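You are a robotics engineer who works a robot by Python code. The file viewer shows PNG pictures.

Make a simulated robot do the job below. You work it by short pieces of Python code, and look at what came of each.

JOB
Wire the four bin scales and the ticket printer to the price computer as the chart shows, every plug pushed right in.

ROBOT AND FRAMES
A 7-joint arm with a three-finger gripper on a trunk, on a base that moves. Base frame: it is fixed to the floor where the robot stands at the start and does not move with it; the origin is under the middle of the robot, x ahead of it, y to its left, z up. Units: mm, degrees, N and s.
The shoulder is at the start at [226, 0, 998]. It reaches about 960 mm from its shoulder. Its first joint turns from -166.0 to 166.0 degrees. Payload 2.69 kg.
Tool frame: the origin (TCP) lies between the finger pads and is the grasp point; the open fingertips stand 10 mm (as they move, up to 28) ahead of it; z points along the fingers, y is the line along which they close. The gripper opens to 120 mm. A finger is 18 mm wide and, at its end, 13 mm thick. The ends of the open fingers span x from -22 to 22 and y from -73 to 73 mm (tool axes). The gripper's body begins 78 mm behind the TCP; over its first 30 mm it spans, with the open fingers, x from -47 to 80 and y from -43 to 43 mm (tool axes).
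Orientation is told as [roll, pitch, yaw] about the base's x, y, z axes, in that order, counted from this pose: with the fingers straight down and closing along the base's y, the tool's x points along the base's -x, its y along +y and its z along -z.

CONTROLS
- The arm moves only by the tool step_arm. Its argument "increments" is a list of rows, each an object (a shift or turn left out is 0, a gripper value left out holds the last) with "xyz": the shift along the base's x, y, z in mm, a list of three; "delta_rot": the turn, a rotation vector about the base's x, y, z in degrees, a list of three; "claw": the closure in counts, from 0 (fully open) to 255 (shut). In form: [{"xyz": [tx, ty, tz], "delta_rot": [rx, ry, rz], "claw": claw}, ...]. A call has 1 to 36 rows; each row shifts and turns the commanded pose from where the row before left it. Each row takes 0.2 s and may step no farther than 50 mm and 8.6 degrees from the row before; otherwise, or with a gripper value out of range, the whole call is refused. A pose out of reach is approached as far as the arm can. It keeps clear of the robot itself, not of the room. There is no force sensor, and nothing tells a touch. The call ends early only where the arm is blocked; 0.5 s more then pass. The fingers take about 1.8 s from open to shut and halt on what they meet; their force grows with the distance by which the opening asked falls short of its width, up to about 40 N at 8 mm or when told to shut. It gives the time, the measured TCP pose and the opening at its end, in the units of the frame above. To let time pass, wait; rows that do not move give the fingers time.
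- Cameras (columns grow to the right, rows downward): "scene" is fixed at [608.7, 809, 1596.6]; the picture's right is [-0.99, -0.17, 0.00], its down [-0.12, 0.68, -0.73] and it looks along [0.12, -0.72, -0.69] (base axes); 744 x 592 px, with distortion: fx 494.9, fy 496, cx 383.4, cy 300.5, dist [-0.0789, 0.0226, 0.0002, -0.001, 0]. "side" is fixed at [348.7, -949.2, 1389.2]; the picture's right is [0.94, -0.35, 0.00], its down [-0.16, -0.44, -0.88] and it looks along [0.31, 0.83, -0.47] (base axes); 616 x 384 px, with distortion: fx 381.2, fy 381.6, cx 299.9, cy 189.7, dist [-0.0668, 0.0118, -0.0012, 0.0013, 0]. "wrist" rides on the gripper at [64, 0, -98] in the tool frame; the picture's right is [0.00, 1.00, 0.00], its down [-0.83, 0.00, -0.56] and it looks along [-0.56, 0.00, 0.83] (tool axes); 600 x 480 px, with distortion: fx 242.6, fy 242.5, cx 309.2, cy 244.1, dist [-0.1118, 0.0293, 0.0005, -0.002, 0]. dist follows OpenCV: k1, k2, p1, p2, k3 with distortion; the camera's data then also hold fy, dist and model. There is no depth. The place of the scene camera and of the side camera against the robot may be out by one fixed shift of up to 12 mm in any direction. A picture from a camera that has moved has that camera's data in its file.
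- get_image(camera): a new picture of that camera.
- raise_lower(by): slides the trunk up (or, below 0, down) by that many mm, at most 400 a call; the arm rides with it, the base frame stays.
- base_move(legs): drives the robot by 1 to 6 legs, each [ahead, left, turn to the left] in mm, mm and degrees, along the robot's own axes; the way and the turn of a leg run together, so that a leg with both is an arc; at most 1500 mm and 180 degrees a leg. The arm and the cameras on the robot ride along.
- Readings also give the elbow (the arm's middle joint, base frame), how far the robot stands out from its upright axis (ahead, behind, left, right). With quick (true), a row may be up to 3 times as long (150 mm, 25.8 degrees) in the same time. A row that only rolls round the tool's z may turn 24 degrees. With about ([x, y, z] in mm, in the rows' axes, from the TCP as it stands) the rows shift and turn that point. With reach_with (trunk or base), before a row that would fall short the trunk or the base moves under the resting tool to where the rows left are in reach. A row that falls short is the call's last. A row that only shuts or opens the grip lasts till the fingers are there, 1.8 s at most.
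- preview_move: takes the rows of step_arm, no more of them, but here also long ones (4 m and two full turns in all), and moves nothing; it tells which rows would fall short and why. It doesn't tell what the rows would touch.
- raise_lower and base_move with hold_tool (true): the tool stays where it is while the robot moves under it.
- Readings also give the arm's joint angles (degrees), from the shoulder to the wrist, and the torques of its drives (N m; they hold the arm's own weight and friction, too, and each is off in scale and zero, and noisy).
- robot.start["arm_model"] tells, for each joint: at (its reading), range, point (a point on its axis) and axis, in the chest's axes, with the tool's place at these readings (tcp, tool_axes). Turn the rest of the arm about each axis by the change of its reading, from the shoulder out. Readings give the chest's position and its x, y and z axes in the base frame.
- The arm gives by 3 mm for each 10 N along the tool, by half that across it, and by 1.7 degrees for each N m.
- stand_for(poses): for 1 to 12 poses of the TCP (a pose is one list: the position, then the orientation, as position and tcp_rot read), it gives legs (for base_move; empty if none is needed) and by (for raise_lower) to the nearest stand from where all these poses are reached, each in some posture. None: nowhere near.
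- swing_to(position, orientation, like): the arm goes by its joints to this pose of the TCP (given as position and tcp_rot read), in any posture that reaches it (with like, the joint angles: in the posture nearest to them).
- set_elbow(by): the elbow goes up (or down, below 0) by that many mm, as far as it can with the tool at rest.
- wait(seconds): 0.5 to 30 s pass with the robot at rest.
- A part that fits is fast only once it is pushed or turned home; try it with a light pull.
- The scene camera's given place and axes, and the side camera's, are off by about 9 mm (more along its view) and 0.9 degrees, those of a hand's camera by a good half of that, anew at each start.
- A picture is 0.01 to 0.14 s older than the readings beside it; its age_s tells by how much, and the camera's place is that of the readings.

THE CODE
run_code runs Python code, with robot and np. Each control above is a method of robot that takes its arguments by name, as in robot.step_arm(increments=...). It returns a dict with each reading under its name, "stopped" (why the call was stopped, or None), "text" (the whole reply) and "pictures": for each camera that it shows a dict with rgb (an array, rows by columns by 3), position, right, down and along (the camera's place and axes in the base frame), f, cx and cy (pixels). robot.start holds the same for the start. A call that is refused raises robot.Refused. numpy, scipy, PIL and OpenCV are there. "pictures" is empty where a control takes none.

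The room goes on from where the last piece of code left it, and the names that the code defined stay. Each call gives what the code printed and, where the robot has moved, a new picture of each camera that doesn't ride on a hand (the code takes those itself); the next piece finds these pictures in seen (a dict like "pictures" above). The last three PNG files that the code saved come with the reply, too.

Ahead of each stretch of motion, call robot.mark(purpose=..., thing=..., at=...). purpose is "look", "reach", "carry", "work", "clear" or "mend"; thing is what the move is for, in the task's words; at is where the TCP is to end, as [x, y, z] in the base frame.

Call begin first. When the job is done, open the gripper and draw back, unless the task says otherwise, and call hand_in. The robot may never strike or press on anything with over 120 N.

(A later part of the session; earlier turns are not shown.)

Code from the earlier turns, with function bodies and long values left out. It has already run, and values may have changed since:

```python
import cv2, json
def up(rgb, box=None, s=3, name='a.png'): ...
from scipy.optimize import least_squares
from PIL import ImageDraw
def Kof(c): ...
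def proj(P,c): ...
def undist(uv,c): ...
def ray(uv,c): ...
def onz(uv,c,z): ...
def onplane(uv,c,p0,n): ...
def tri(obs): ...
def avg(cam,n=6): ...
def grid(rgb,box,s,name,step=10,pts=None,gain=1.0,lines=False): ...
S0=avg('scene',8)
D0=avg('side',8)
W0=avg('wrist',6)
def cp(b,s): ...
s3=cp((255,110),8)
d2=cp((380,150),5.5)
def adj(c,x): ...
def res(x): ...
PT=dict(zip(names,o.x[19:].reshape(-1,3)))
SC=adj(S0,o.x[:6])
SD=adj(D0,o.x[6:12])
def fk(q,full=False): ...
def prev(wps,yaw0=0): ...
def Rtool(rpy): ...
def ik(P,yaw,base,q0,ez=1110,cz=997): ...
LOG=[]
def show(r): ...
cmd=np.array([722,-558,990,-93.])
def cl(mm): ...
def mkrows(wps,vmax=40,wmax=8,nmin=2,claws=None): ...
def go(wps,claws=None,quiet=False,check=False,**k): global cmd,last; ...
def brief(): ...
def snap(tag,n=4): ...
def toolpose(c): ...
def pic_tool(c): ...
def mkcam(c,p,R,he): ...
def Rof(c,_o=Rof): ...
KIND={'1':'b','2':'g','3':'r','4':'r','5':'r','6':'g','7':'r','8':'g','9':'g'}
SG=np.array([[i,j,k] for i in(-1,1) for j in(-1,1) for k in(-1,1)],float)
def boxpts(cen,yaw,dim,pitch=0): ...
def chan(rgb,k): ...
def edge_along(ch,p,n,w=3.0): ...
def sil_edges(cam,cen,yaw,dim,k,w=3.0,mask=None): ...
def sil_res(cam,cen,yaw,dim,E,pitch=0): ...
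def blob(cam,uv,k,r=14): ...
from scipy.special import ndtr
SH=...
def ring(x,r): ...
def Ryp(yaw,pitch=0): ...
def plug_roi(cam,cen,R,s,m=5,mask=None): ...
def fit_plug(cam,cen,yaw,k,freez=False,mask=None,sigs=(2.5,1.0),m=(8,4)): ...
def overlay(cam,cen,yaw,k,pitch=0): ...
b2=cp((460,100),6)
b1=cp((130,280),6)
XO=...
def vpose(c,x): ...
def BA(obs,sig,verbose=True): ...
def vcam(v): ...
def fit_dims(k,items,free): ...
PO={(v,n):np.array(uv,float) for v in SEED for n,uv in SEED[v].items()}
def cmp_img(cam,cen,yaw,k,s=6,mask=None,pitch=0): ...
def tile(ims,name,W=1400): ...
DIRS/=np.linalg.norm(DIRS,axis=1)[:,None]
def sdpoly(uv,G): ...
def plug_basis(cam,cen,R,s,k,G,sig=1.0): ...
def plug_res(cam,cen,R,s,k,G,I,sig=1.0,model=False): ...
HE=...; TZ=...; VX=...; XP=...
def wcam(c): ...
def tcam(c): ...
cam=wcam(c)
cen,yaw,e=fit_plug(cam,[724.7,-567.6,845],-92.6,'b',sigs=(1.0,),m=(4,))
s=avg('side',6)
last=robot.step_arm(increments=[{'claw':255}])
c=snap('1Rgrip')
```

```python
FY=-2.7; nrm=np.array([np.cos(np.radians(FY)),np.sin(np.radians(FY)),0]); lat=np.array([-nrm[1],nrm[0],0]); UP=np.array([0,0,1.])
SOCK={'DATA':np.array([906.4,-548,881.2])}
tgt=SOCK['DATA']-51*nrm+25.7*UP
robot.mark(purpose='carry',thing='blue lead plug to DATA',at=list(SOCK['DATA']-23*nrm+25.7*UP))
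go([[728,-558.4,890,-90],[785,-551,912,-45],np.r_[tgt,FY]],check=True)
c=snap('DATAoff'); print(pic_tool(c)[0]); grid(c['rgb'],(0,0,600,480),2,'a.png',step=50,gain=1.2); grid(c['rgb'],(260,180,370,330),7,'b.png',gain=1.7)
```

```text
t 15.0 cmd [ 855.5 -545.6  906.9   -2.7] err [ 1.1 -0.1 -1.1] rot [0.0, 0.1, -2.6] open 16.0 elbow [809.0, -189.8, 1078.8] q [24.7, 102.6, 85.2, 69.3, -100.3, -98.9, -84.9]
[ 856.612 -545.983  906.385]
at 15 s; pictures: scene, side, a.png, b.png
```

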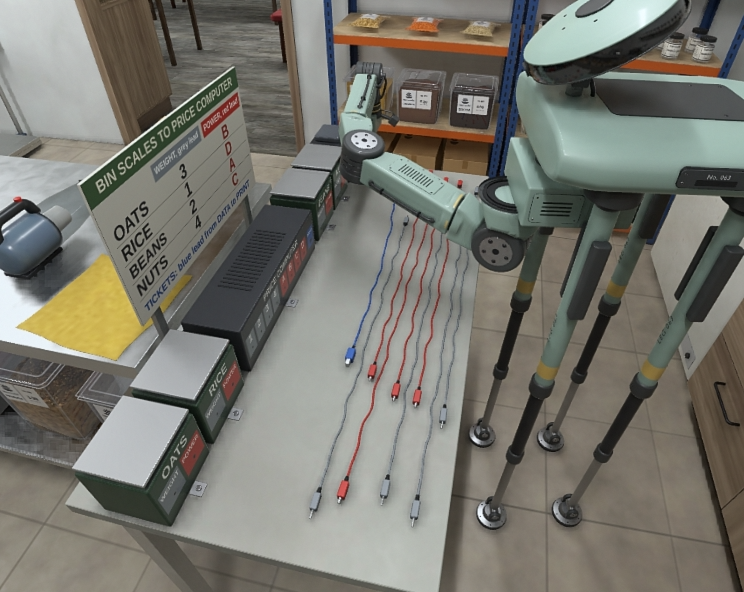

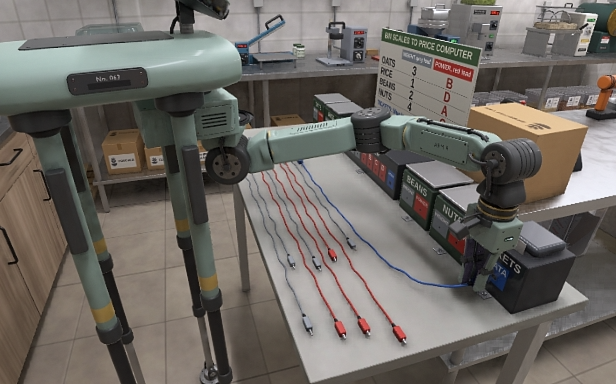

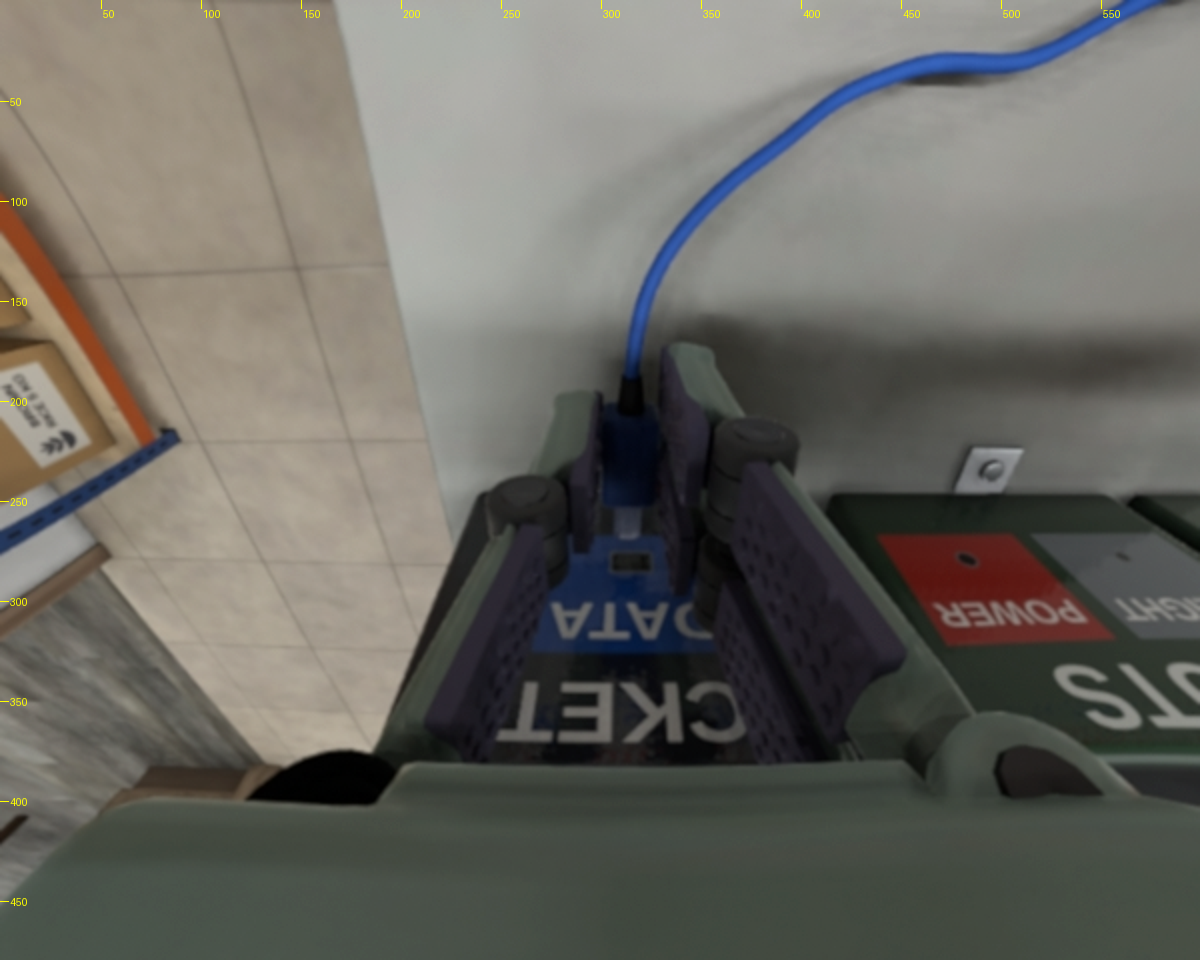

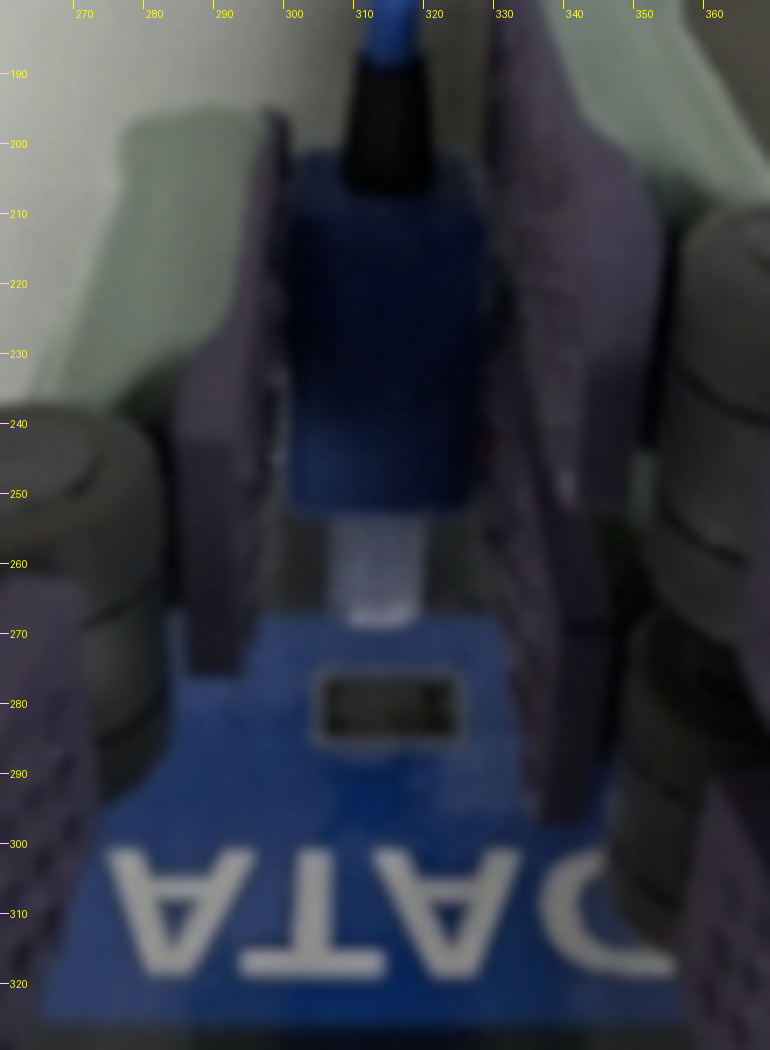

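```python
cam=wcam(c); g=cp((260,180),7)
P=onplane([g(320,678),g(458,678),g(320,742),g(458,742),g(389,710)],cam,SOCK['DATA'],nrm); print((P-SOCK['DATA'])@np.array([nrm,lat,UP]).T)
P=onplane([b2(366,266),b2(412,274),b2(372,374),b2(328,360)],vcam(2),SOCK['DATA'],nrm); print((P-SOCK['DATA'])@np.array([nrm,lat,UP]).T)
def wire(cam,rgb,cen,yaw,s,box,sc,gain=1.4):
    im=grid(rgb,box,sc,None,gain=gain); d=ImageDraw.Draw(im); L,W,H,PL,PW,PH=s[:6]
    for hb,off in[(np.array([PL,PW,PH])/2,[L/2+PL/2,0,0]),(np.array([L,W,H])/2,[0,0,0])]:
        uv=(proj(cen+(SG*hb+off)@Ryp(yaw).T,cam)-box[:2]+.5)*sc
        for p in uv: d.ellipse([p[0]-1.5,p[1]-1.5,p[0]+1.5,p[1]+1.5],fill=(0,255,0))
    return im
s=SH['b'].copy(); s[4:6]=[8.2,8]
ims=[wire(SD,D0['rgb'],PT['1R'],-92.7,s,(405,305,440,342),12),wire(SC,S0['rgb'],PT['1L'],87.3,s,(328,353,360,390),12),wire(vcam(1),LOG[1]['rgb'],XP['1R'],-92.7,s,(108,175,160,210),10,1.8),
 wire(vcam(0),LOG[0]['rgb'],XP['1R'],-92.7,s,(170,340,210,368),12,1.8),grid(W0['rgb'],(550,342,590,370),12,None,gain=1.8)]
tile(ims,'a.png')
```

```text
[[-0.    -5.659 -2.716]
 [-0.     7.726 -2.837]
 [ 0.    -5.506  6.167]
 [ 0.     7.295  6.063]
 [-0.     0.957  1.761]]
[[-0.     6.127 -4.76 ]
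 [ 0.     6.791  3.751]
 [ 0.    -7.138  4.384]
 [ 0.    -7.526 -4.561]]
at 15 s; pictures: a.png
```

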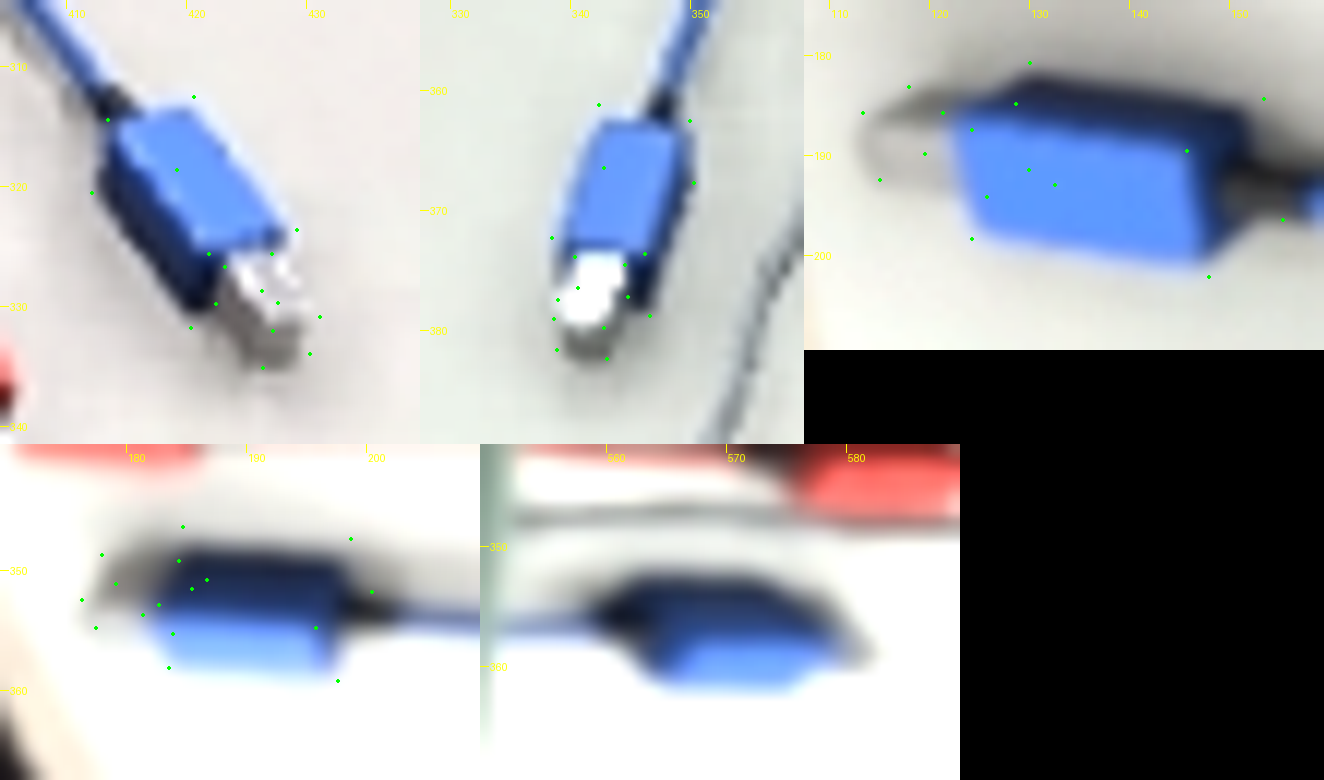

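```python
ims=[]
for v,box in[(2,(296,140,332,200)),(3,(298,170,338,242)),(4,(294,195,334,275))]:
    ims.append(grid(LOG[v]['rgb'],box,10,None,step=5,gain=1.15))
tile(ims,'a.png')
s=avg('side',10); sc_=avg('scene',10)
tile([grid(s['rgb'],(455,255,515,305),12,None,gain=2.2),grid(D0['rgb'],(408,308,436,338),20,None,gain=1.0),grid(sc_['rgb'],(336,340,366,372),20,None,gain=1.0),grid(S0['rgb'],(330,356,358,388),20,None,gain=1.0)],'b.png')
```

```text
at 15 s; pictures: a.png, b.png
```

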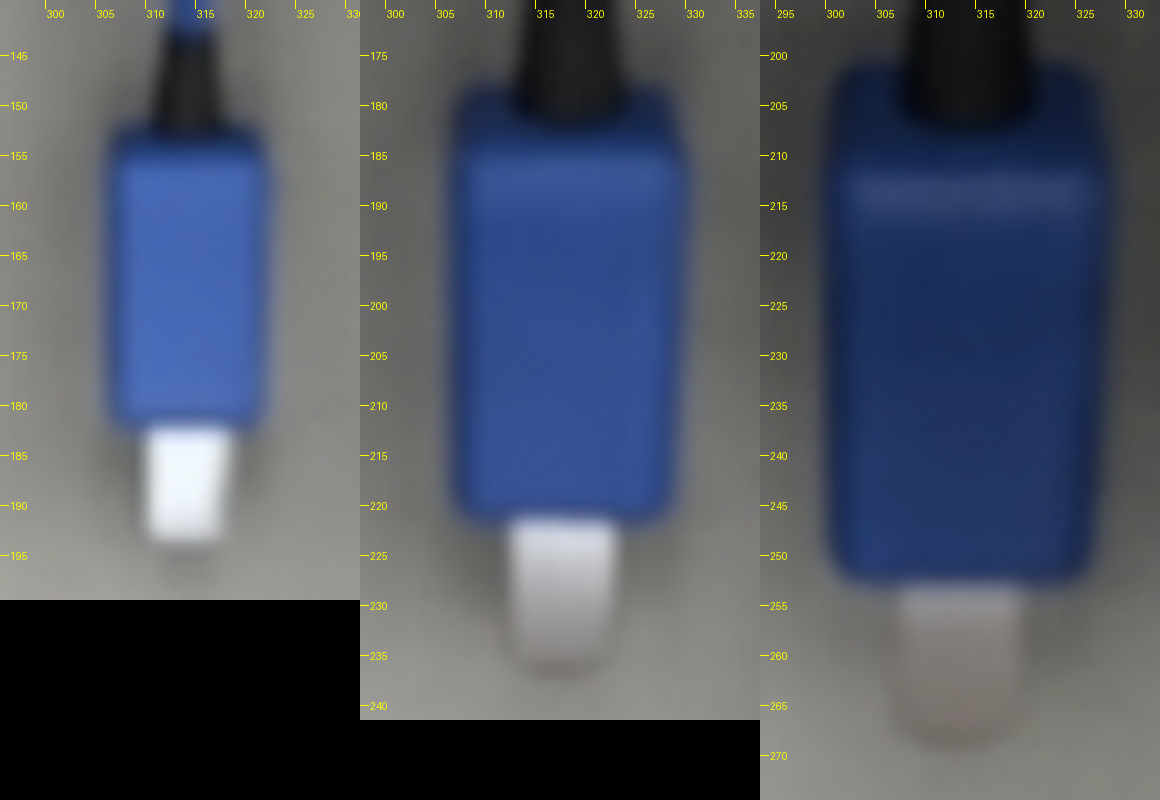

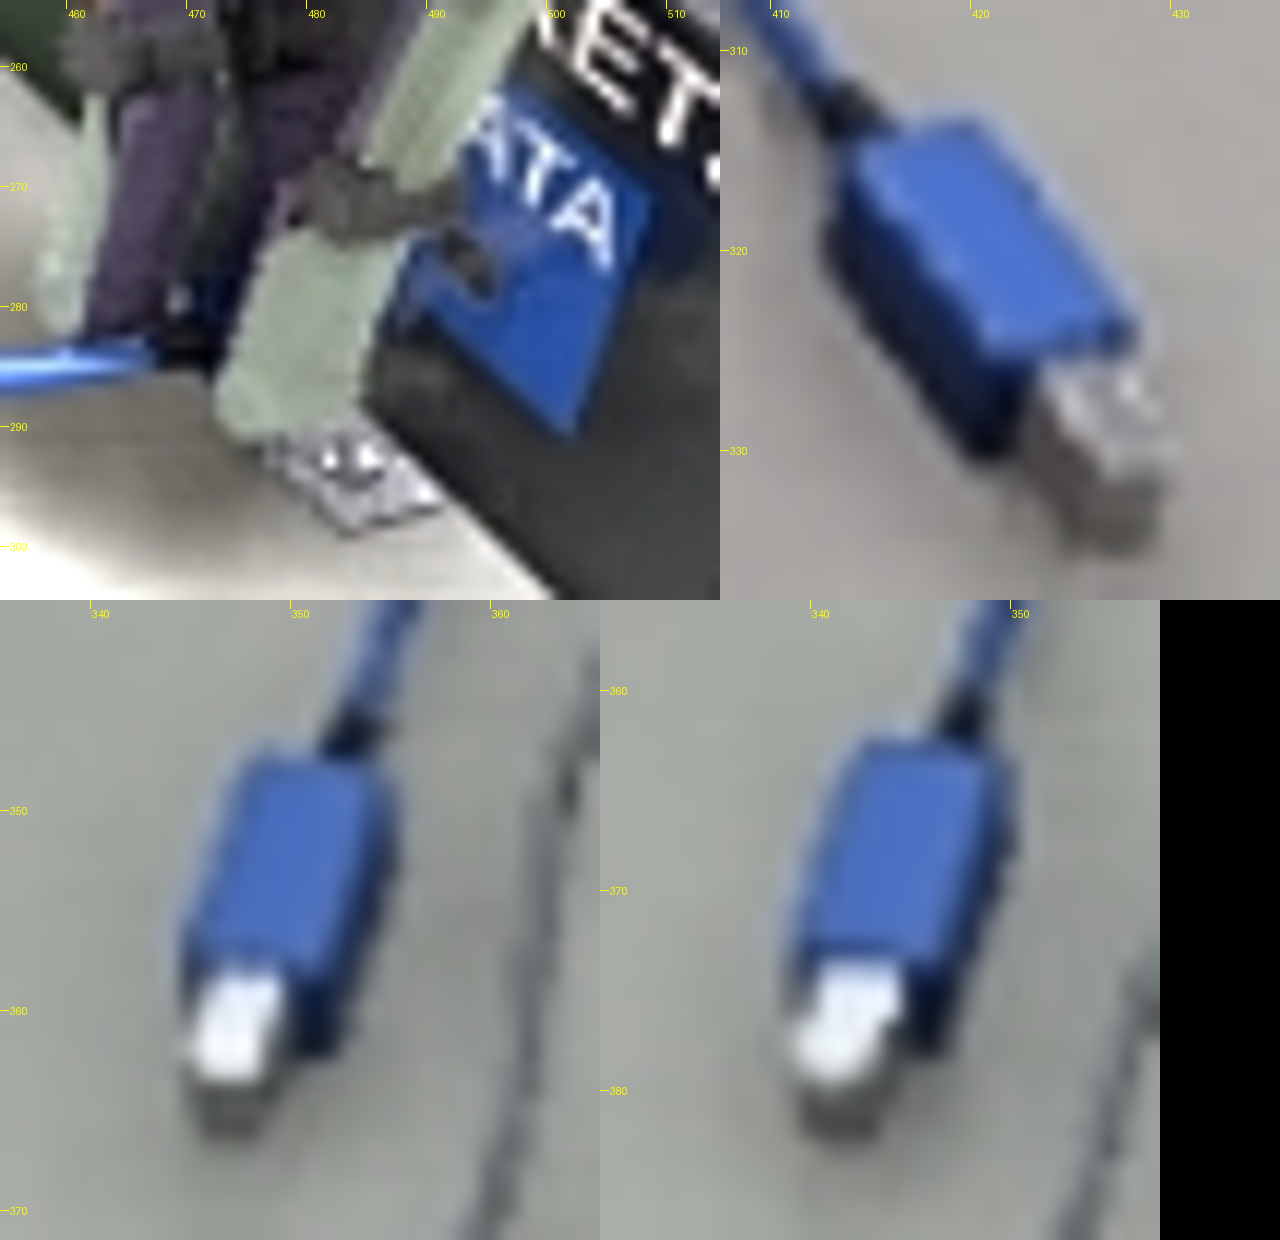

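```python
VX[4]=np.zeros(6)
F={'tip':[(313.7,193.9),(317.3,237.4),(313,269.3)],'ft':[(314,182.5),(317.7,221.8),(313.3,253.1)],'rt':[(314.3,155.2),(318.2,184.5),(314.2,211.5)],'rb':[(314.3,152),(318.2,178.2),(314,201)]}
for k,u in F.items(): print(k,tri([(a,vcam(v)) for a,v in zip(u,(2,3,4))]), tri([(a,vcam(v)) for a,v in zip(u[::2],(2,4))])[0])
def rbox(hb,off,r): return (SG[:,None,:]*((hb-r)+r*DIRS)[None]).reshape(-1,3)+off
def res2(cam,cen,yaw,s,G,I,sig,model=False):
    L,W,H,PL,PW,PH,SL,r1,r2,rc=s; R=Ryp(yaw); pj=lambda P:proj(cen+P@R.T,cam); M=lambda P:ndtr(sdpoly(pj(P),G)/sig); cc=R.T@(cam['position']-cen)
    def box(hb,off,r):
        m=M(rbox(hb,off,r)); fs=[M((SG*(hb-.3*r))[SG[:,a]==np.sign(cc[a])]+off)+1e-6 for a in range(3) if abs(cc[a])>30]; t=sum(fs); return m,[m*f/t for f in fs]
    rel=M(np.vstack([ring(-L/2,r1),ring(-L/2-SL,r2)])); cab=M(np.vstack([ring(-L/2-SL,rc),ring(-L/2-SL-14,rc)]))
    lay=[box(np.array([PL,PW,PH])/2,np.array([L/2+PL/2,0,0]),.6),box(s[:3]/2,np.zeros(3),1.8),(rel,[rel]),(cab,[cab])]
    if cc[0]<0: lay=lay[::-1]
    B=[];free=np.ones(len(G)); g=(G-G.mean(0))/20
    for m,ps in lay: B+=[p*free for p in ps]; free=free*(1-m)
    shd=np.exp(np.minimum(sdpoly(pj(np.array([[x,y,-H/2] for x,y in[(-L/2,W/2),(-L/2,-W/2),(L/2,W/2),(L/2,-W/2),(L/2+PL-3,0)]])),G),0)/3)
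    B=np.array(B+[free,free*g[:,0],free*g[:,1],free*shd]).T; Fm=B@np.linalg.solve(B.T@B+1e-3*np.eye(B.shape[1]),B.T@I)
    return Fm if model else (Fm-I).ravel()
sc2=dict(SC); sc2['rgb']=sc_['rgb']
for nm,cam_,cen_,yaw_,sig in[('side',SD,PT['1R'],-92.7,.55),('scene',SC,PT['1L'],87.3,.55),('scene2',sc2,onz((350,355),SC,847.6)[0],87.3,.55),('w1',vcam(1),XP['1R'],-92.7,.9)]:
    s0=SH['b'].copy(); s0[:6]=[28,16,16,12.5,7.8,10]; G,I=plug_roi(cam_,cen_,Ryp(yaw_),s0,3) if nm=='w1' else (None,None)
    if G is None:
        uv=proj(cen_+np.vstack([SG*s0[:3]/2,ring(27,6),ring(-26,3)])@Ryp(yaw_).T,cam_); lo=(uv.min(0)-3).astype(int); hi=(uv.max(0)+4).astype(int)
        G=np.mgrid[lo[0]:hi[0],lo[1]:hi[1]].reshape(2,-1).T; G=G[sdpoly(uv,G)>-2.5]; I=cam_['rgb'][G[:,1],G[:,0]].astype(float); G=G.astype(float)
    def f(x):
        s=s0.copy(); s[[2,3,5]]+=x[3:6]-1; return res2(cam_,cen_+[x[0]-1,x[1]-1,0],yaw_+x[2]-1,s,G,I,sig)
    o=least_squares(f,np.ones(6),diff_step=.05); print(nm,o.x[:3]-1,'H,PL,PH',s0[[2,3,5]]+o.x[3:]-1,np.sqrt(np.mean(o.fun**2)))
```

```text
tip (array([ 723.154, -592.325,  855.111]), [0.2874998281584498, 0.16848985833336919, 0.2711257233763908]) [ 723.139 -592.359  855.217]
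ft (array([ 723.813, -580.224,  854.976]), [0.27333854357693615, 0.4967727561888377, 0.30856919409170996]) [ 723.796 -580.37   855.241]
rt (array([ 725.051, -553.272,  856.364]), [0.2729590714570377, 0.5614277200640589, 0.33167496482421654]) [ 725.095 -553.508  856.537]
rb (array([ 725.263, -553.477,  843.173]), [0.17101965416384315, 0.3501295988048642, 0.18267804945635033]) [ 725.247 -553.622  843.293]
side [-0.883  0.389 -0.58 ] H,PL,PH [15.012 12.8   12.947] 11.613635566107545
scene [-0.636  0.415  0.458] H,PL,PH [15.053 13.351 13.018] 10.950435038893284
scene2 [-0.232 -0.647 -0.432] H,PL,PH [14.904 13.293 12.303] 8.682120622412867
w1 [-0.339 -0.313  2.472] H,PL,PH [15.322 12.111 11.747] 8.010603457966372
at 15 s; pictures: none, as the robot has not moved
```

```python
SH['b']=np.array([28,16,16,12.5,7.8,12,9.6,4,2.6,2.1]); SH['r'][:3]=[28,13,13]; SH['g'][:3]=[28,11,11]
def quad(cam,uv4,k,w=2.5,sgn=1):
    ch=sgn*(chan(cam['rgb'],k) if k!='l' else cam['rgb'].astype(float).mean(2)); Q=np.array(uv4,float)
    for it in range(2):
        Ls=[]
        for a,b in zip(Q,np.roll(Q,-1,0)):
            d=b-a; n=np.array([d[1],-d[0]])/np.linalg.norm(d); n*=np.sign(n@(a-Q.mean(0)))
            pts=[edge_along(ch,a+s*d,n,w)[0] for s in np.linspace(.12,.88,14)]; pts=undist([p for p in pts if p is not None],cam)
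            vx,vy,x0,y0=cv2.fitLine((pts*242).astype(np.float32),cv2.DIST_HUBER,.3,.01,.01).ravel(); Ls.append(np.cross([x0/242,y0/242,1],[x0/242+vx,y0/242+vy,1]))
        C=np.array([np.cross(Ls[i-1],Ls[i]) for i in range(4)]); C=C/C[:,2:]
        Q=proj(C@Rof(cam)+cam['position'],cam)
    return Q
q1=quad(vcam(1),[(234.5,323),(272.5,327.5),(267.5,358),(226.5,353)],'r'); q6=quad(vcam(6),[(438.5,267),(508,267),(556,319),(474,322)],'r')
print(q1,q6)
for i,n in enumerate(['Nbr','Nbl','Ntl','Ntr']): XO[1,n]=q1[i]; XO[6,n]=q6[i]
q2=quad(vcam(2),[b2(381,93),b2(729,137),b2(468,603),b2(232,468)],'b'); print(q2)
for i,n in enumerate(['Dbl','Dtl','Dtr','Dbr']): XO[2,n]=q2[i]
XO[6,'kT']=g(389,710); XO[6,'kNP']=(483,279.3); XO[1,'kNP']=b1(1574-840,320)
PO[4,'1R']=(0,0)
for v,n in PO:
    k=KIND[n[0]]; cam=vcam(v); cen,yaw,e=fit_plug(cam,XP[n] if v==4 else onz(PO[v,n],cam,TZ+SH[k][2]/2)[0],-92.8,k,freez=True,sigs=(1.0,),m=(4,)); PO[v,n]=proj(cen,cam)[0]
    if v>1 or n in('7R','8R','4R'): print(v,n,cen,round(yaw,1),round(e,1))
obs=dict(XO); obs.update(PO)
HE,TZ,FZ,VX,XP=BA(obs,lambda v,n:.35)
for n in XP: print(n,XP[n])
```

```text
[[234.712 322.563]
 [271.913 327.481]
 [268.417 358.614]
 [225.318 353.242]] [[437.209 266.987]
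 [505.326 266.592]
 [558.598 319.201]
 [473.183 322.392]]
[[523.313 115.485]
 [581.249 122.49 ]
 [537.917 199.672]
 [498.108 178.296]]
0 7R [ 581.74  -530.982  842.275] -92.2 3.3
0 8R [ 559.618 -319.541  841.753] -90.4 2.2
0 4R [ 633.457 -332.395  856.46 ] -95.6 5.3
1 7R [ 580.4   -532.877  838.501] -92.4 2.5
1 8R [ 558.156 -318.264  838.047] -94.0 2.1
1 4R [ 655.353 -329.236  836.725] -94.6 2.3
2 9R [ 531.219 -499.158  843.986] -92.9 3.4
2 7R [ 578.893 -530.376  840.486] -91.9 3.8
2 5R [ 622.695 -538.734  840.832] -92.0 3.2
2 3R [ 673.265 -577.042  839.609] -92.4 2.3
2 1R [ 724.652 -569.059  839.952] -92.7 2.6
3 7R [ 577.452 -530.707  840.148] -91.4 5.1
3 5R [ 621.901 -539.037  840.657] -91.9 4.6
3 1R [ 724.744 -569.417  840.711] -92.7 2.5
4 1R [ 724.771 -570.018  842.803] -92.6 2.2
he,table,tip [ -3.141  -3.099   1.872   0.155  -0.399  -0.143 837.756  28.428] sd [0.402 0.388 0.528 0.112 0.12  0.108 0.794 0.892] rms 0.468319852374452
[[ 0.327 -0.049  0.292 -0.018 -0.04   0.041]
 [-0.457 -0.005  0.478 -0.041  0.003  0.005]
 [ 0.201  0.167  0.341  0.009 -0.017  0.009]
 [ 0.234 -0.215 -0.514 -0.019 -0.041 -0.039]
 [ 0.071  0.526 -0.262  0.009 -0.001  0.   ]
 [-0.468 -0.372 -0.346 -0.007  0.025 -0.006]]
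1R [ 724.747 -567.369  845.848]
2R [ 713.102 -306.617  843.336]
3R [ 674.259 -575.549  844.271]
4R [ 653.758 -331.075  844.144]
5R [ 623.942 -538.213  844.282]
6R [ 609.894 -345.796  843.285]
7R [ 580.967 -529.976  844.3  ]
8R [ 558.92  -319.736  843.22 ]
9R [ 530.186 -499.248  843.115]
Dbl [ 906.711 -519.521  868.745]
Dbr [ 903.685 -575.553  869.039]
Dtl [ 908.15  -519.635  918.02 ]
Nbl [ 911.985 -401.077  868.65 ]
Nbr [ 909.916 -456.954  868.19 ]
Ntl [ 912.738 -399.767  918.256]
Ntr [ 909.105 -457.254  919.208]
kNP [ 910.791 -428.659  882.481]
kT [ 905.461 -547.542  883.07 ]
sT [ 892.886 -546.641  842.934]
at 15 s; pictures: none, as the robot has not moved
```

```python
def axes(yaw):
    a=np.array([np.cos(np.radians(yaw)),np.sin(np.radians(yaw)),0]); return a,np.array([-a[1],a[0],0])
def rows_to(pts,claws=None):
    global cmd,last
    Q=np.array([cmd]+[np.r_[p[:3],p[3] if len(p)>3 else cmd[3]] for p in pts]); rows=[{'xyz':[float(x) for x in d[:3]],'delta_rot':[0,0,float(d[3])]} for d in np.diff(Q,axis=0)]
    for i,c_ in (claws or []): rows[i]['claw']=int(c_)
    last=robot.step_arm(increments=rows); cmd=Q[-1].copy()
    if last['stopped']: print('STOPPED',last['text']); cmd=np.r_[last['position'],last['tcp_rot'][2]]; raise RuntimeError('stopped')
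    return last
def grip(c_):
    global last
    last=robot.step_arm(increments=[{'claw':int(c_)}]); return last['opening']
FLICK=[(13,8.8),(10.5,10.6),(8,12.3),(5.5,14.1),(3,15.8),(.5,17.3),(-2,18.6),(-5,19.6),(-8,20),(-10,20)]
def flick_pts(p0,yaw,g):
    a,l=axes(yaw); return [np.r_[(p0+l*(y-g/2))[:2],TZ+h+28] for y,h in FLICK]
robot.mark(purpose='carry',thing='blue lead plug, set down to turn it the right way up',at=[828,-529,870.6])
go([[832,-532,890,FY],[828,-529,870.7,FY]],vmax=16)
p0=cmd[:3].copy()
robot.mark(purpose='work',thing='tip the blue plug a quarter turn',at=list(flick_pts(p0,FY,28)[-1]))
print(grip(cl(28.5)))
c=snap('1Rset',2); rows_to(flick_pts(p0,FY,28)); brief()
c2=snap('1Rflick'); tile([grid(x['rgb'],(240,130,400,310),4.3,None,gain=1.6) for x in(c,c2)],'a.png')
s=avg('side',6); grid(s['rgb'],(420,255,500,320),10,'b.png',gain=1.4)
```

```text
t 16.5 cmd [ 828.  -529.   870.7   -2.7] err [0.6 1.2 0.3] rot [0.0, 0.1, -2.8] open 16.0 elbow [818.5, -172.8, 1066.7] q [20.6, 100.2, 86.1, 80.4, -99.6, -95.5, -91.2]
29.1
t 19.6 cmd [ 826.9 -553.   885.8   -2.7] err [ 1.8 -1.   0.2] rot [0.1, 0.2, -2.8] open 29.1 elbow [810.1, -197.5, 1072.5] q [25.2, 100.9, 85.5, 74.0, -99.5, -97.3, -89.6]
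at 20 s; pictures: scene, side, a.png, b.png
```

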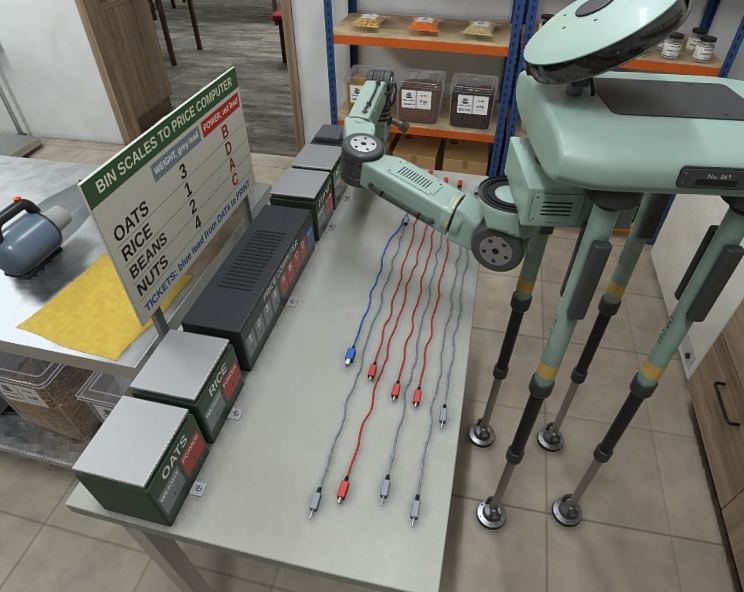

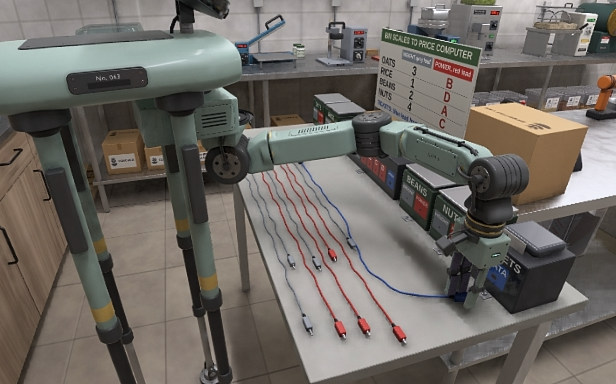

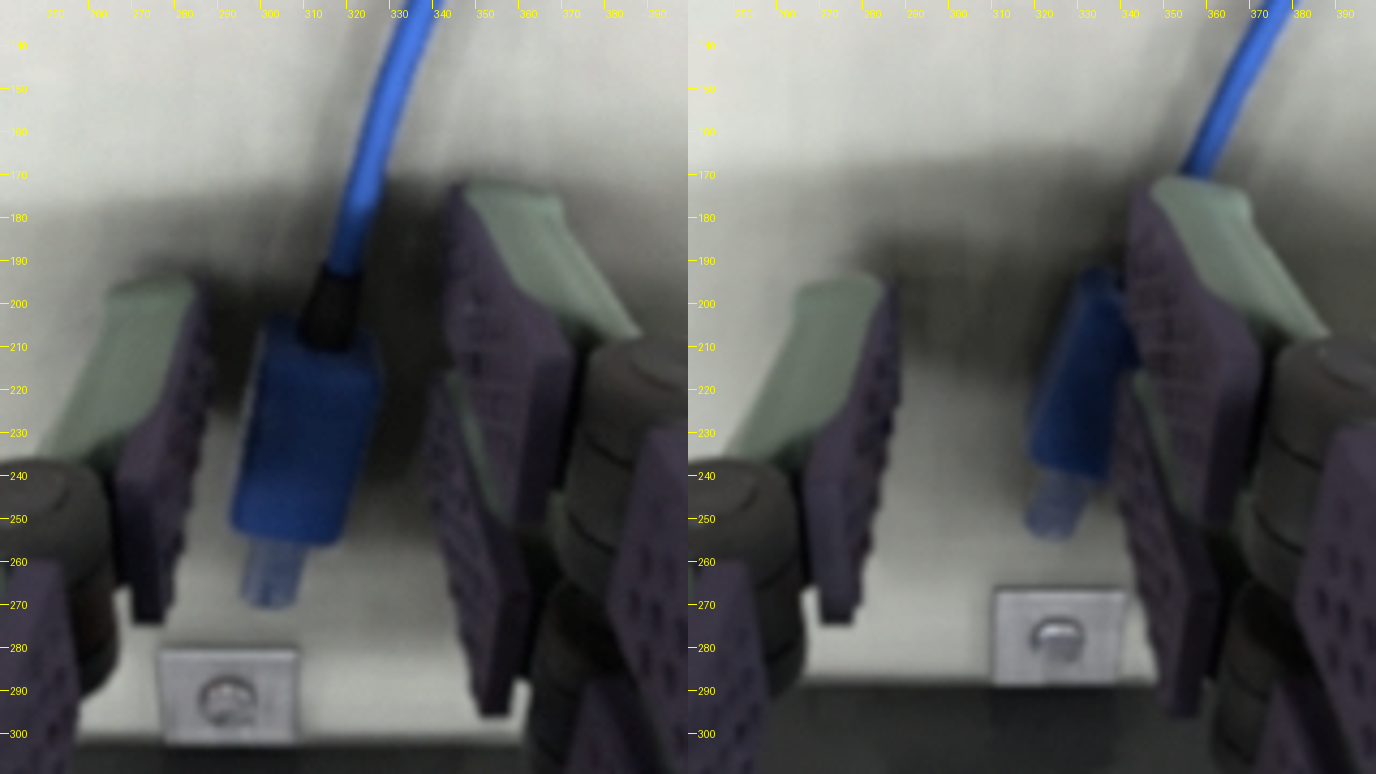

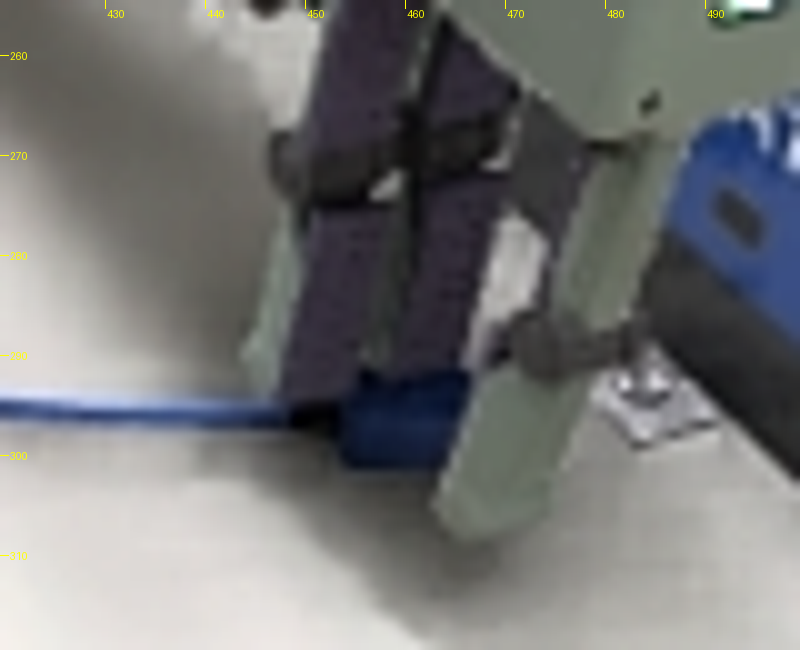

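```python
c3=snap('1Rflick',8)
tile([grid(c3['rgb'],(300,170,360,270),8,None,gain=2.6),grid(c['rgb'],(280,185,340,285),8,None,gain=2.6)],'a.png')
grid(s['rgb'],(310,190,500,330),6,'b.png',gain=1.2)
cam=wcam(c3); ga=cp((240,130),4.3)
print(onz([ga(1027-688,520),ga(1080-688,528),ga(1029-688,462),ga(1085-688,270)],cam,852))
cam=wcam(c); print(onz([ga(242,595),ga(297,603),ga(231,528),ga(336,545),ga(262,345),ga(382,370)],cam,852))
```

```text
[[ 860.623 -552.204  852.   ]
 [ 862.464 -544.057  852.   ]
 [ 850.119 -551.715  852.   ]
 [ 820.323 -543.739  852.   ]]
[[ 863.476 -542.209  852.   ]
 [ 865.239 -534.445  852.   ]
 [ 851.664 -542.875  852.   ]
 [ 855.074 -528.671  852.   ]
 [ 824.427 -537.045  852.   ]
 [ 828.364 -522.466  852.   ]]
at 20 s; pictures: a.png, b.png
```

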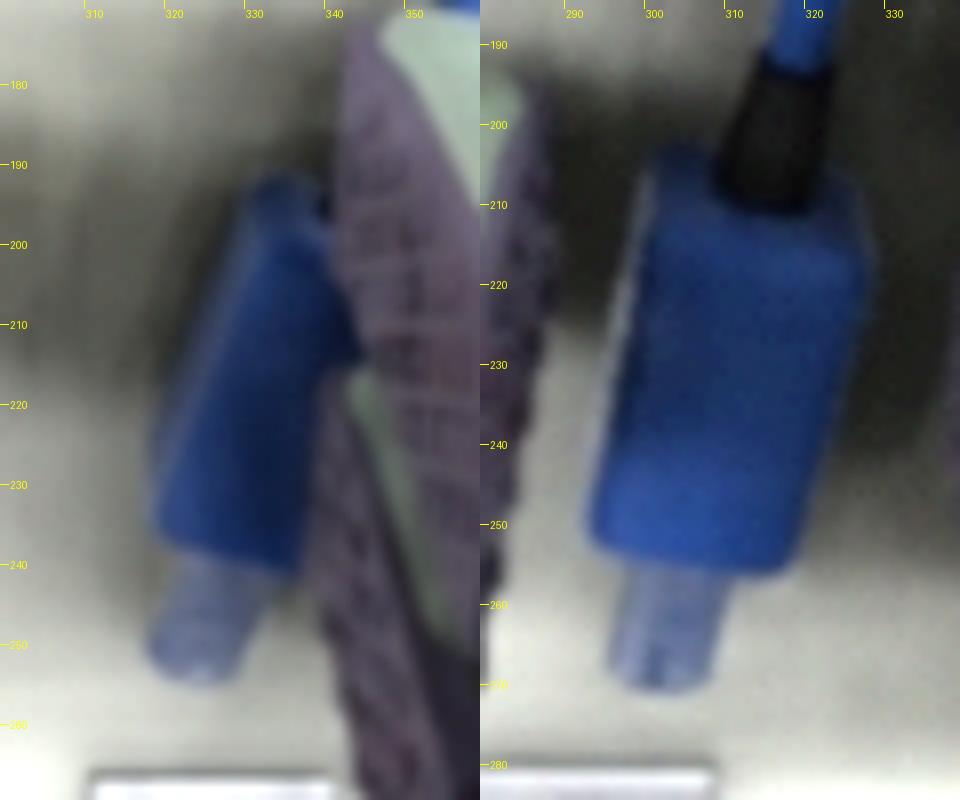

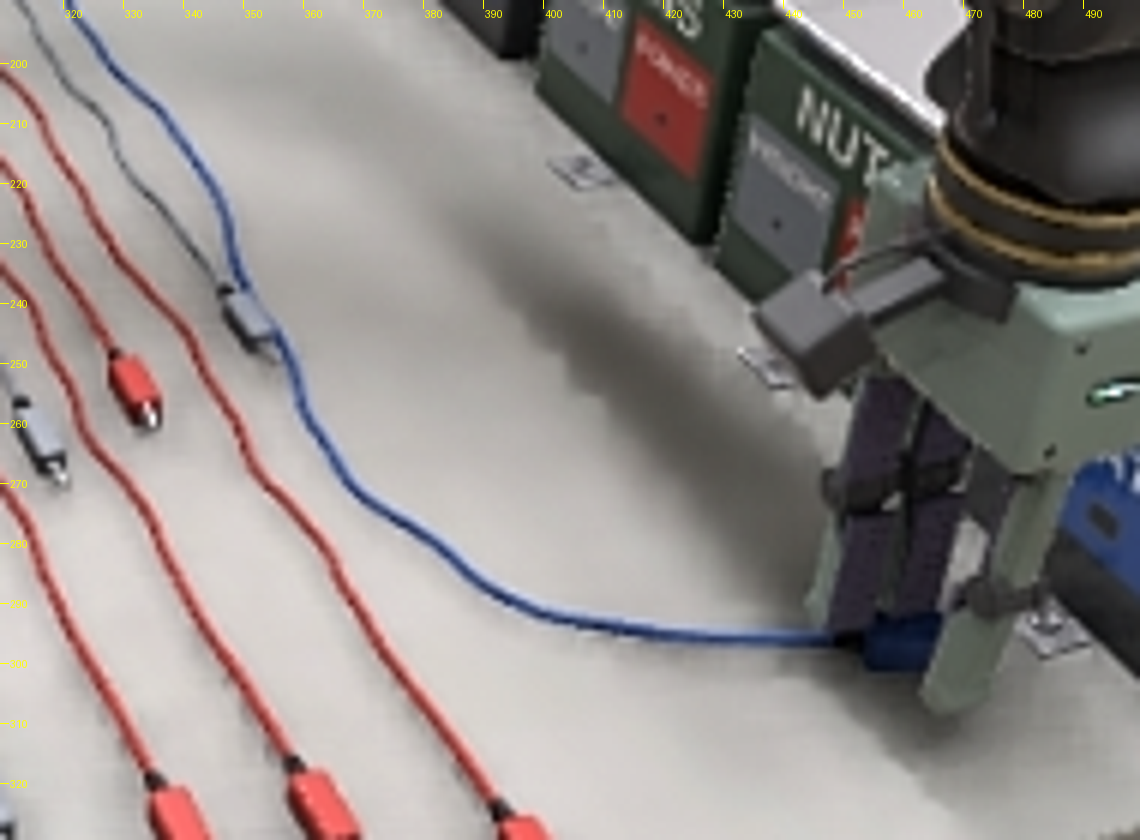

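```python
GG=np.mgrid[:480,:600][::-1].reshape(2,-1).T.astype(float)
def fmask(c,g,grow=1.5):
    cam=tcam(c); m=np.zeros((480,600),np.uint8)
    def add(P): cv2.fillConvexPoly(m,cv2.convexHull((proj(P,cam)*16).astype(np.int32)),1,shift=4)
    B=lambda x,y,z:np.array([[a,b,c_] for a in x for b in y for c_ in z],float)
    for sy,xs in[(-1,(-9,9)),(1,(4,22)),(1,(-22,-4))]:
        add(B(xs,(sy*g/2,sy*(g/2+13)),(-12,28.3))); xk=(xs[0]-1,xs[1]+1)
        add(B(xk,(sy*(g/2+5),sy*(g/2+22)),(-24,-6)))
        add(np.vstack([B(xs,(sy*(g/2+4),sy*(g/2+20)),(-20,)),B(xs,(sy*14,sy*36),(-66,))]))
    m[376:]=1
    return cv2.dilate(m,np.ones((3,3),np.uint8),iterations=int(round(grow)))>0
cam=wcam(c3); m=fmask(c3,29.1)
cen,yaw,e=fit_plug(cam,[837,-540,TZ+8],-16,'b',mask=m); print(cen,yaw,e)
im=c3['rgb'].copy(); im[m&~cv2.erode(m.astype(np.uint8),np.ones((3,3))).astype(bool)]=[120,0,0]
grid(im,(200,130,440,380),4,'a.png',gain=2,pts=overlay(cam,cen,yaw,'b'),step=20)
```

```text
[ 839.001 -539.923  845.756] -21.70557141041881 1.2671418423124499
at 20 s; pictures: a.png
```

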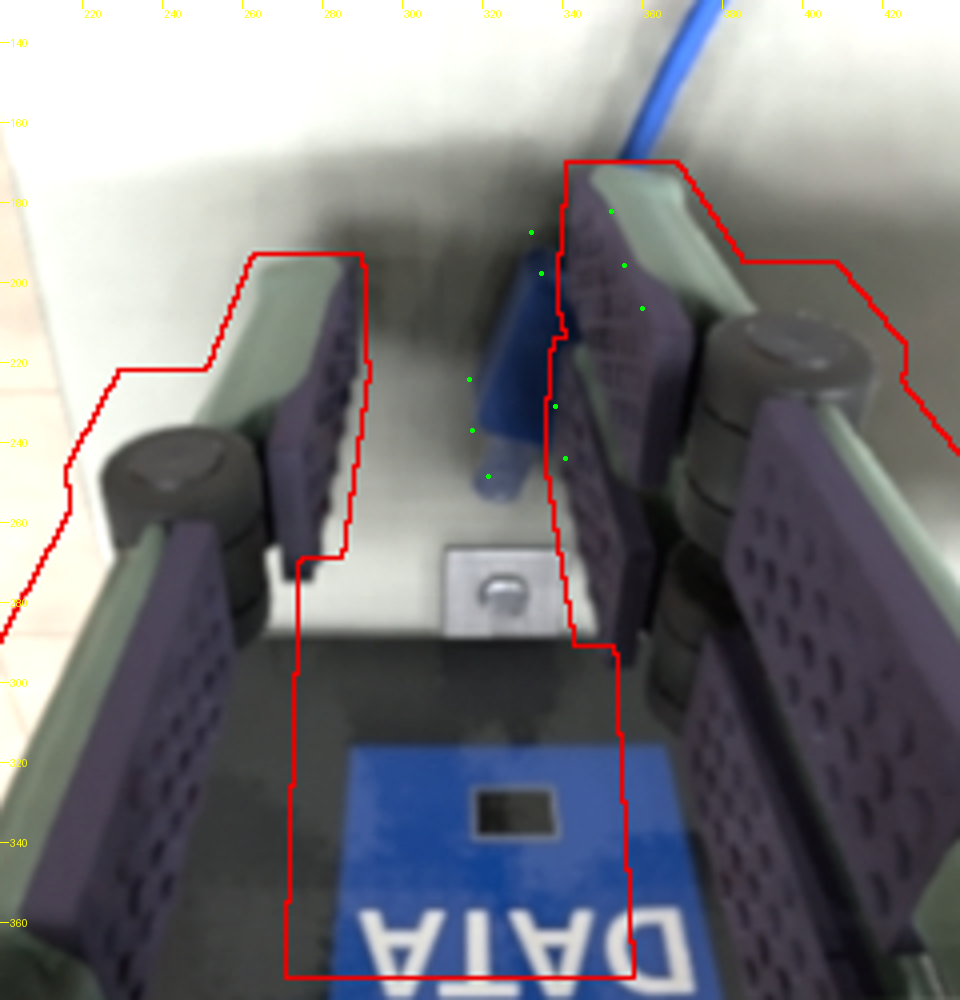

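```python
a,l=axes(yaw); p=cen-9.2*a; p[2]=870.5
robot.mark(purpose='mend',thing='blue lead plug, grip again',at=list(p))
go([np.r_[p[:2]+[-.5,-2],886,yaw+2],np.r_[p[:2],880,yaw],np.r_[p,yaw]],vmax=12)
print(grip(255))
c=snap('1Rgrip2'); cam=wcam(c); m=fmask(c,16,0.6)
cen2,yaw2,e=fit_plug(cam,cen,yaw,'b',mask=m,sigs=(1.0,),m=(4,)); pt,Rt=pic_tool(c); print(cen2,yaw2,e,'in tool',Rt.T@(cen2-pt))
grid(c['rgb'],(260,160,370,300),6,'a.png',gain=2,pts=overlay(cam,cen2,yaw2,'b'))
```

```text
t 21.1 cmd [ 830.5 -536.5  870.5  -21.7] err [0.8 0.3 0.4] rot [0.0, 0.0, -21.7] open 29.1 elbow [816.7, -179.9, 1064.3] q [21.9, 99.2, 85.3, 78.4, -98.1, -96.4, -71.6]
16.2
[ 839.656 -539.602  845.756] -21.69613591466258 1.8882426729629556 in tool [-7.649 -0.043 24.505]
at 22 s; pictures: scene, side, a.png
```

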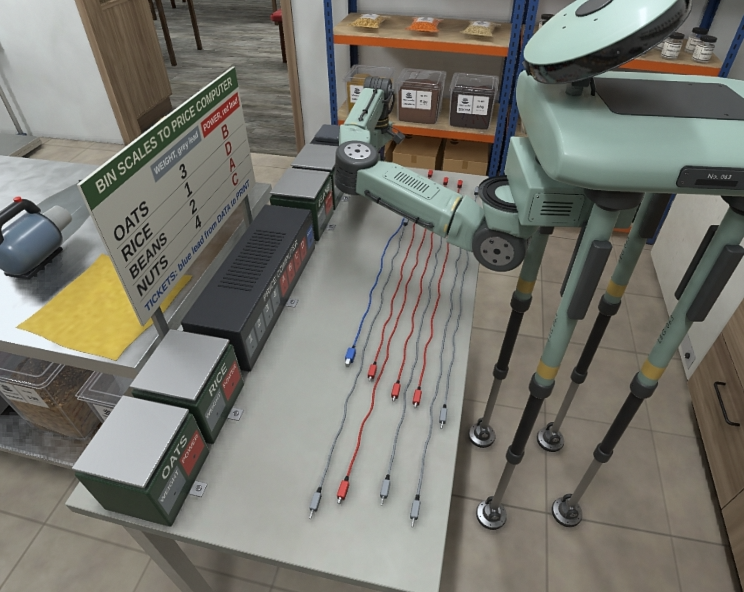

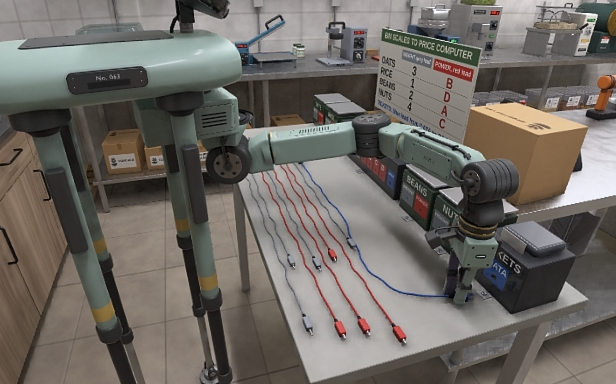

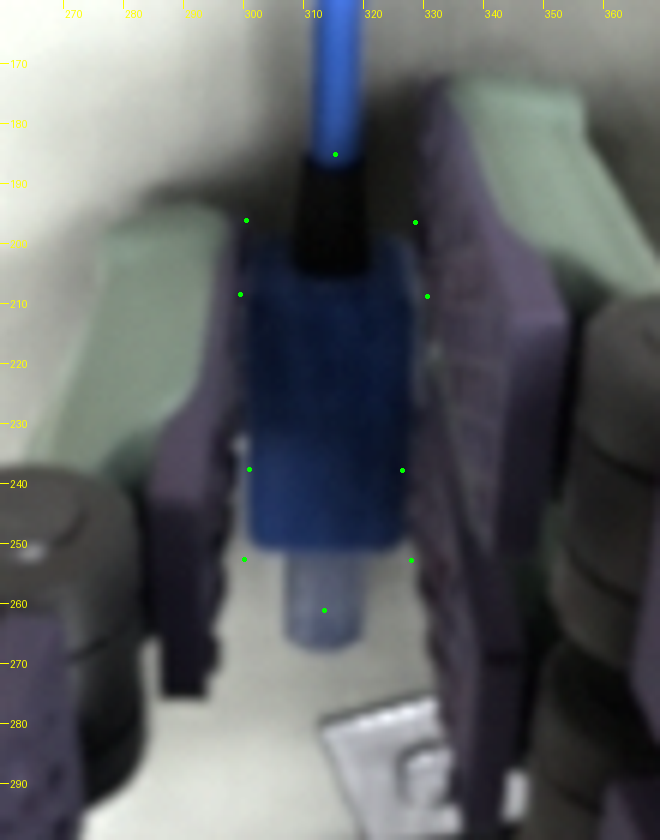

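```python
SOCK['DATA']=np.array([905.7,-547.3,882.6])
tgt=SOCK['DATA']-39.4*nrm+24.7*UP
robot.mark(purpose='carry',thing='blue lead plug to DATA',at=list(SOCK['DATA']-22*nrm+24.7*UP))
go([[838,-540,890,-14],np.r_[tgt-10*nrm-UP,FY],np.r_[tgt,FY]],vmax=16)
c=snap('DATAoff2',6); pt,Rt=pic_tool(c); print(pt)
cam=wcam(c); tip=pt+Rt@np.array([-34.15,-.04,24.5])
pts=proj([tip+lat*a+UP*b for a,b in[(-3.9,6),(3.9,6)]]+[SOCK['DATA']+lat*a+UP*b for a in(-6.6,6.6) for b in(-4.5,4.5)],cam)
grid(c['rgb'],(285,230,345,300),12,'a.png',gain=2.2,pts=pts,step=5)
```

```text
t 23.8 cmd [ 866.3 -545.4  907.3   -2.7] err [ 0.7 -0.5 -0.2] rot [0.1, -0.1, -2.8] open 16.2 elbow [804.8, -194.8, 1079.6] q [25.1, 102.7, 85.4, 67.4, -99.9, -99.1, -83.1]
[ 867.458 -545.958  906.808]
at 24 s; pictures: scene, side, a.png
```

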